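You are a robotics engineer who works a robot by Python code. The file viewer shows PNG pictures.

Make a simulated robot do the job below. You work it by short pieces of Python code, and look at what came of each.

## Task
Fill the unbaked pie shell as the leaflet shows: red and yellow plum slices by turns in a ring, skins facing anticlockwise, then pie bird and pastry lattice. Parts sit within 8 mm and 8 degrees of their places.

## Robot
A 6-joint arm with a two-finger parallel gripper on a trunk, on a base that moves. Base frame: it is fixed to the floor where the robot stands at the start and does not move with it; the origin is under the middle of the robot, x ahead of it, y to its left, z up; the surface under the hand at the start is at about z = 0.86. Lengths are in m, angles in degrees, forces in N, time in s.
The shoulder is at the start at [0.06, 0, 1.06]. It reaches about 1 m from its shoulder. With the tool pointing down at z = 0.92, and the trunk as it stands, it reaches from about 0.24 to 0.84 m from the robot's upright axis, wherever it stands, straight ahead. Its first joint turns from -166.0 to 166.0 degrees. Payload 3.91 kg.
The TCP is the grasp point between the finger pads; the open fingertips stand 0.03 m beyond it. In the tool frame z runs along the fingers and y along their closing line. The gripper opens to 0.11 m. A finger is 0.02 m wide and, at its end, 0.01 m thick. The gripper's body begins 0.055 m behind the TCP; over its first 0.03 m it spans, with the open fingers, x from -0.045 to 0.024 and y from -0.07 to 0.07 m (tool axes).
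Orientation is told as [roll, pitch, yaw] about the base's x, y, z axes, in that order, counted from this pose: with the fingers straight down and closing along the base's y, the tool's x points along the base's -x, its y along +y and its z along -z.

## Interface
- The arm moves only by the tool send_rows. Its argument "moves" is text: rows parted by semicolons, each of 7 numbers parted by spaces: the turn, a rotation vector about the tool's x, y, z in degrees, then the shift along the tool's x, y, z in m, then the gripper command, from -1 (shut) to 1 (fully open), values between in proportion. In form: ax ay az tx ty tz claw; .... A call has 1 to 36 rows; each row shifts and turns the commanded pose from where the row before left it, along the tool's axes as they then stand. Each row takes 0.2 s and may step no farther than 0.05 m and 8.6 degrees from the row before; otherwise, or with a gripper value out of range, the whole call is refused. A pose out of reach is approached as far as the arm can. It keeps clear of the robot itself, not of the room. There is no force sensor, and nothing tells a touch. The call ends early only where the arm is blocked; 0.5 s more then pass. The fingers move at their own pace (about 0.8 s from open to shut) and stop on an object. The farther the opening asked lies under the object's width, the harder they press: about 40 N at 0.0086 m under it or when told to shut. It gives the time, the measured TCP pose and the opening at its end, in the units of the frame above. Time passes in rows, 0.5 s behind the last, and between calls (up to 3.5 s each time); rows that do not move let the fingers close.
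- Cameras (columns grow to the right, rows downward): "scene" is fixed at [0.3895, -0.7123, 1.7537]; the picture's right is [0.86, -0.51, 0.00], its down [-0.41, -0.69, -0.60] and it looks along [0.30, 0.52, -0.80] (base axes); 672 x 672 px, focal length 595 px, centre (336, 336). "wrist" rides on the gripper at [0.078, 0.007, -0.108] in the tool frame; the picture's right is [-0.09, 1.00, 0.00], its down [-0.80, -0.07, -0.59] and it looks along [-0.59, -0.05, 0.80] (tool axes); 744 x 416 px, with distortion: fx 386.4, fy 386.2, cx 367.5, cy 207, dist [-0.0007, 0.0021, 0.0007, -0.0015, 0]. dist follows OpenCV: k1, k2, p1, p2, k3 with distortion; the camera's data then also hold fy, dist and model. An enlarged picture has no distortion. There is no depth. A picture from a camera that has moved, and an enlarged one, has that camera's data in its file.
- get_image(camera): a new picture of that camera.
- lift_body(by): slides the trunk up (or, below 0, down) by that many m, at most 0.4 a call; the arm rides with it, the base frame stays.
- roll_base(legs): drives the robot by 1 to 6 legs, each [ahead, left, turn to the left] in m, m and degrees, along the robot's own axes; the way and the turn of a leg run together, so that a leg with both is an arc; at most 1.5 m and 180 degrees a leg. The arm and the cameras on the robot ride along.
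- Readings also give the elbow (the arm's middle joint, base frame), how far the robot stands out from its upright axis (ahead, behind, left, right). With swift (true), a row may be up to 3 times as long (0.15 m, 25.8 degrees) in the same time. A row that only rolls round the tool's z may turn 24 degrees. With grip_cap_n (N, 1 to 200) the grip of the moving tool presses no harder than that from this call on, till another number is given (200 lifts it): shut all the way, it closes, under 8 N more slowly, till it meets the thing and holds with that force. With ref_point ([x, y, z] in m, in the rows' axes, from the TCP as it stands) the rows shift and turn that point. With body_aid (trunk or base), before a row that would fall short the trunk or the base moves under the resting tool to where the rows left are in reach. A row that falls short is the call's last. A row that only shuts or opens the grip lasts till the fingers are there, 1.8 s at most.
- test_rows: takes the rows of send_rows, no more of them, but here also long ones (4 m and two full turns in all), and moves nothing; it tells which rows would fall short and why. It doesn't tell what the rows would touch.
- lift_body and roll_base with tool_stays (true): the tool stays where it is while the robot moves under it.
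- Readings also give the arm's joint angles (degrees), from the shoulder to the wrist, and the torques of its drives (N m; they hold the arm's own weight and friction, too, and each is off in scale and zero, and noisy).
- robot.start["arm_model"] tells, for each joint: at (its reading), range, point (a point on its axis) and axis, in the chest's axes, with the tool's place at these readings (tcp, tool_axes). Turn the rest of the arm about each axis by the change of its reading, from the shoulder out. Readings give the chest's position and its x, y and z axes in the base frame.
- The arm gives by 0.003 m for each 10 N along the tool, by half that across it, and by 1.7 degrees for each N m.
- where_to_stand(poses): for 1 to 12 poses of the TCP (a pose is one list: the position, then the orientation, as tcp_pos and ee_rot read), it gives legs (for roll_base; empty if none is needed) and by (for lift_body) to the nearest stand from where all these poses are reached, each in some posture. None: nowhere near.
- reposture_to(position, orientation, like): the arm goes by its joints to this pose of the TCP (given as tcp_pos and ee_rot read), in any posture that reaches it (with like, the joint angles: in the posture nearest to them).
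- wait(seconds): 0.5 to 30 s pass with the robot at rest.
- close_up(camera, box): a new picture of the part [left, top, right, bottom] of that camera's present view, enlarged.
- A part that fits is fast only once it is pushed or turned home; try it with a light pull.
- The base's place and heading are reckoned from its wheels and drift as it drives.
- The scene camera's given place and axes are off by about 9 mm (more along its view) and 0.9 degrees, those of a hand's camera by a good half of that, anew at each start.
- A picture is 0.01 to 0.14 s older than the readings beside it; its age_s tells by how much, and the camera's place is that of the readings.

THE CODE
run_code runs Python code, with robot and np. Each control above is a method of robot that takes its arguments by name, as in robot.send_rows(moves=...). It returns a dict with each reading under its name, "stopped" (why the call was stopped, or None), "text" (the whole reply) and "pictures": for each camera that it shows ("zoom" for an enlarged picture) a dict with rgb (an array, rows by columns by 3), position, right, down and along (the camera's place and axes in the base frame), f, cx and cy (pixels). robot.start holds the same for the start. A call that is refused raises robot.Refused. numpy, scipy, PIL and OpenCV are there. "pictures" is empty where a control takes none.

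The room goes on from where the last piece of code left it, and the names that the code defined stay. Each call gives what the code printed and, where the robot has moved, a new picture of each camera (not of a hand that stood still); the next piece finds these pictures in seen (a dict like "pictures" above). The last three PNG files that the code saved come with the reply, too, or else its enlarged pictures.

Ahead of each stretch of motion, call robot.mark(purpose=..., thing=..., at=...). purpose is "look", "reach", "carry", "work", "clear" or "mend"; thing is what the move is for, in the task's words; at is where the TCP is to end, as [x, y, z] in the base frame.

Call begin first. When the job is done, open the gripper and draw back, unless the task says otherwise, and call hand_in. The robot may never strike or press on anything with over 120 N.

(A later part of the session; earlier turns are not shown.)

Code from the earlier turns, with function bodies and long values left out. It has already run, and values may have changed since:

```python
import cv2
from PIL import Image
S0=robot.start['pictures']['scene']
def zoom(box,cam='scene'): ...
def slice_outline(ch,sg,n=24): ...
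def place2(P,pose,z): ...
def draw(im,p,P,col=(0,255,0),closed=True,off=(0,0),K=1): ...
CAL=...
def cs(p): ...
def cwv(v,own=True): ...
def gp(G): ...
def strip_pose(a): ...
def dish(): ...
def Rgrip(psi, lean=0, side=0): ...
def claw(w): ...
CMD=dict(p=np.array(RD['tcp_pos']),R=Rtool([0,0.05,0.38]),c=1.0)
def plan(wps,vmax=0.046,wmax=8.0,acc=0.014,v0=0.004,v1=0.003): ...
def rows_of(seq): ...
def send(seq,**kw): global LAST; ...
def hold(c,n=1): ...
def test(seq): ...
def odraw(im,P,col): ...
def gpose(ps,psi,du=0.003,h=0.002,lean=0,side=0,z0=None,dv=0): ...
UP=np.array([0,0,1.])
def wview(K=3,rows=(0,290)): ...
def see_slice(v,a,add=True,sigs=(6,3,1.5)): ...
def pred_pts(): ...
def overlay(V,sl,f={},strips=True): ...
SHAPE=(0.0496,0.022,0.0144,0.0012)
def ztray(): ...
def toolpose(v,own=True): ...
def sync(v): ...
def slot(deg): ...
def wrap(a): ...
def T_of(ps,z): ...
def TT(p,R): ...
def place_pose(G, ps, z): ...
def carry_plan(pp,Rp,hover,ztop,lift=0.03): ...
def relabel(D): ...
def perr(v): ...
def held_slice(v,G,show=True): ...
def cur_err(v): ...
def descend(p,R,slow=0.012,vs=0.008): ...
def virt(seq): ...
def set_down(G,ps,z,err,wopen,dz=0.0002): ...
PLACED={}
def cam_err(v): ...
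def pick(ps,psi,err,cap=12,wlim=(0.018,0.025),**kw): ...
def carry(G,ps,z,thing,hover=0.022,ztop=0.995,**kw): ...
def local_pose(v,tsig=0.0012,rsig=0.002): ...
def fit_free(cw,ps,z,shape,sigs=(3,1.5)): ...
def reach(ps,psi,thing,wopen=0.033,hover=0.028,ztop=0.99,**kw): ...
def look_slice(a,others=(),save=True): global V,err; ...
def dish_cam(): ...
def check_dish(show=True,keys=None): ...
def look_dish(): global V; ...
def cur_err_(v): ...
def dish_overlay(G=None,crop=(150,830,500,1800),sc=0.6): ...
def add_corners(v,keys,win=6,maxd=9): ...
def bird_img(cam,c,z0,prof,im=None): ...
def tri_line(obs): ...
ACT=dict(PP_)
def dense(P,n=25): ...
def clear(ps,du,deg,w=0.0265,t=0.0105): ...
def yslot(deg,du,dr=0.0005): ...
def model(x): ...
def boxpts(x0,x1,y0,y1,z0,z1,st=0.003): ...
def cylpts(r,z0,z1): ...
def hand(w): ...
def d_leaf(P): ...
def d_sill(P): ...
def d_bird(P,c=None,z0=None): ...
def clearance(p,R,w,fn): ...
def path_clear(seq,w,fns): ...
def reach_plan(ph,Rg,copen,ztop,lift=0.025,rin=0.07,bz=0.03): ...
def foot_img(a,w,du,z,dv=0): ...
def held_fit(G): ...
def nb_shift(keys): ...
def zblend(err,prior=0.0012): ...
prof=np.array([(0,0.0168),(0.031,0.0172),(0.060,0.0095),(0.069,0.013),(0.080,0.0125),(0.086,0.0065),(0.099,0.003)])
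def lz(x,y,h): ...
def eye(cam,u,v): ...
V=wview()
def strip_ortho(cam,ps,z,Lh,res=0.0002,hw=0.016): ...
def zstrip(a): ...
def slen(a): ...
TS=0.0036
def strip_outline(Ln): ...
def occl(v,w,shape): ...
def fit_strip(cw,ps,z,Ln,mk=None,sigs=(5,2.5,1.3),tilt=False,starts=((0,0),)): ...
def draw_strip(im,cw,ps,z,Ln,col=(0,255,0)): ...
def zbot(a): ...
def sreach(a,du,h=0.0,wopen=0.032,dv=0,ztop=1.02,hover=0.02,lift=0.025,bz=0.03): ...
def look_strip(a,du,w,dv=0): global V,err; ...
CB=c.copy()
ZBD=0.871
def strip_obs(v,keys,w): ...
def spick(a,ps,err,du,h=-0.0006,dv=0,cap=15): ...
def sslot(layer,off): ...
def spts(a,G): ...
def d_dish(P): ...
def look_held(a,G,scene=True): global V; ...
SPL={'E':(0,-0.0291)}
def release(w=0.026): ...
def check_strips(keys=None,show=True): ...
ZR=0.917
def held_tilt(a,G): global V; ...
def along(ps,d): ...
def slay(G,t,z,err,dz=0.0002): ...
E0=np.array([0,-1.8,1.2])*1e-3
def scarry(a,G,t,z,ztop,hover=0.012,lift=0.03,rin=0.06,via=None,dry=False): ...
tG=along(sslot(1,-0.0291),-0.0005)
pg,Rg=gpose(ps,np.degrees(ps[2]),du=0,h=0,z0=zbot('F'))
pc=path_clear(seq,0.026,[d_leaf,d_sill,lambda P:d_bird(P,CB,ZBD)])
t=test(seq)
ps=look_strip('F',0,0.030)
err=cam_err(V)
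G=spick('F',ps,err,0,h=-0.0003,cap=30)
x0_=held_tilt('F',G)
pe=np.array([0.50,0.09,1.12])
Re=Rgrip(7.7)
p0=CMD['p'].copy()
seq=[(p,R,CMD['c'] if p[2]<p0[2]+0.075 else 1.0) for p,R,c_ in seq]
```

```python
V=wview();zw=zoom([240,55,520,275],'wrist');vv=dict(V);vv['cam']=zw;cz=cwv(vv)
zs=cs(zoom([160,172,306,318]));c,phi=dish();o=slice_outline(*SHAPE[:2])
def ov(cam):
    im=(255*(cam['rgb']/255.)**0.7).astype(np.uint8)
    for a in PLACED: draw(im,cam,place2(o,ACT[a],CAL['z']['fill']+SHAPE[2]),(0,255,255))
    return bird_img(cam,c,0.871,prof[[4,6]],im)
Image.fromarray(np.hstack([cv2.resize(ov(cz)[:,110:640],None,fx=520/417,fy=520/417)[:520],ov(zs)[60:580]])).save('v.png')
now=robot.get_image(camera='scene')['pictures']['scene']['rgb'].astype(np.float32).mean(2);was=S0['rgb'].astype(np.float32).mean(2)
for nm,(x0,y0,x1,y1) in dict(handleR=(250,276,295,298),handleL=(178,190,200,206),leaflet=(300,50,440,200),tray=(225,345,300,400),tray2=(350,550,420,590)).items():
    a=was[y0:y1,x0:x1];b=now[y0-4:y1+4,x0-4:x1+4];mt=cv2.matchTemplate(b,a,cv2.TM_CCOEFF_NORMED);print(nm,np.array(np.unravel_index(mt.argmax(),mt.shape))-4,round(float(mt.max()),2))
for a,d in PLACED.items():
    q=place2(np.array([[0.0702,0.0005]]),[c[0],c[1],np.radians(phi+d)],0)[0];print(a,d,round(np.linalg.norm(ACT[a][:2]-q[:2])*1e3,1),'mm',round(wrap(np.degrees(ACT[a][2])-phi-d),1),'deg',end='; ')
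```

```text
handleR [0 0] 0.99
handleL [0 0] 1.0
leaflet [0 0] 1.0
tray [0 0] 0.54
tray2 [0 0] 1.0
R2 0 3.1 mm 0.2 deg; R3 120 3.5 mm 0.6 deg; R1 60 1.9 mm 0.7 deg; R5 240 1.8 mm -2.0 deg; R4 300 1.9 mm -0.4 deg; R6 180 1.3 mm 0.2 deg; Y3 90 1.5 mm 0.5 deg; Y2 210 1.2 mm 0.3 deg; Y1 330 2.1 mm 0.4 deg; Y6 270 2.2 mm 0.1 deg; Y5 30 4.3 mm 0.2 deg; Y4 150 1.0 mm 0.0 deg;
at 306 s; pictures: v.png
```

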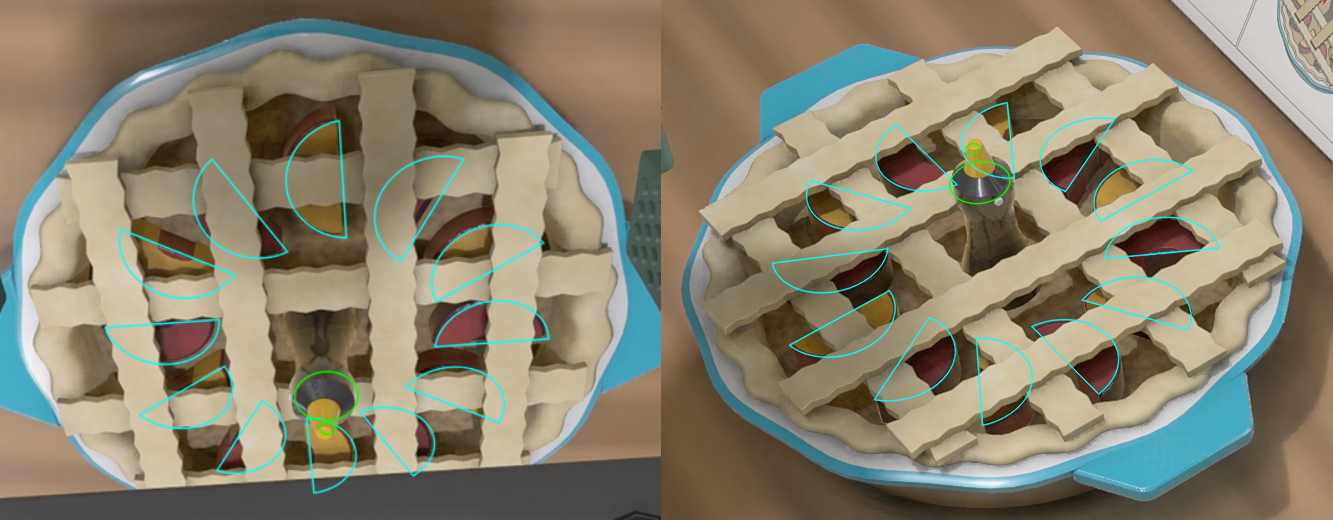

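Request:
hand_in()

```text
Handed in.
```

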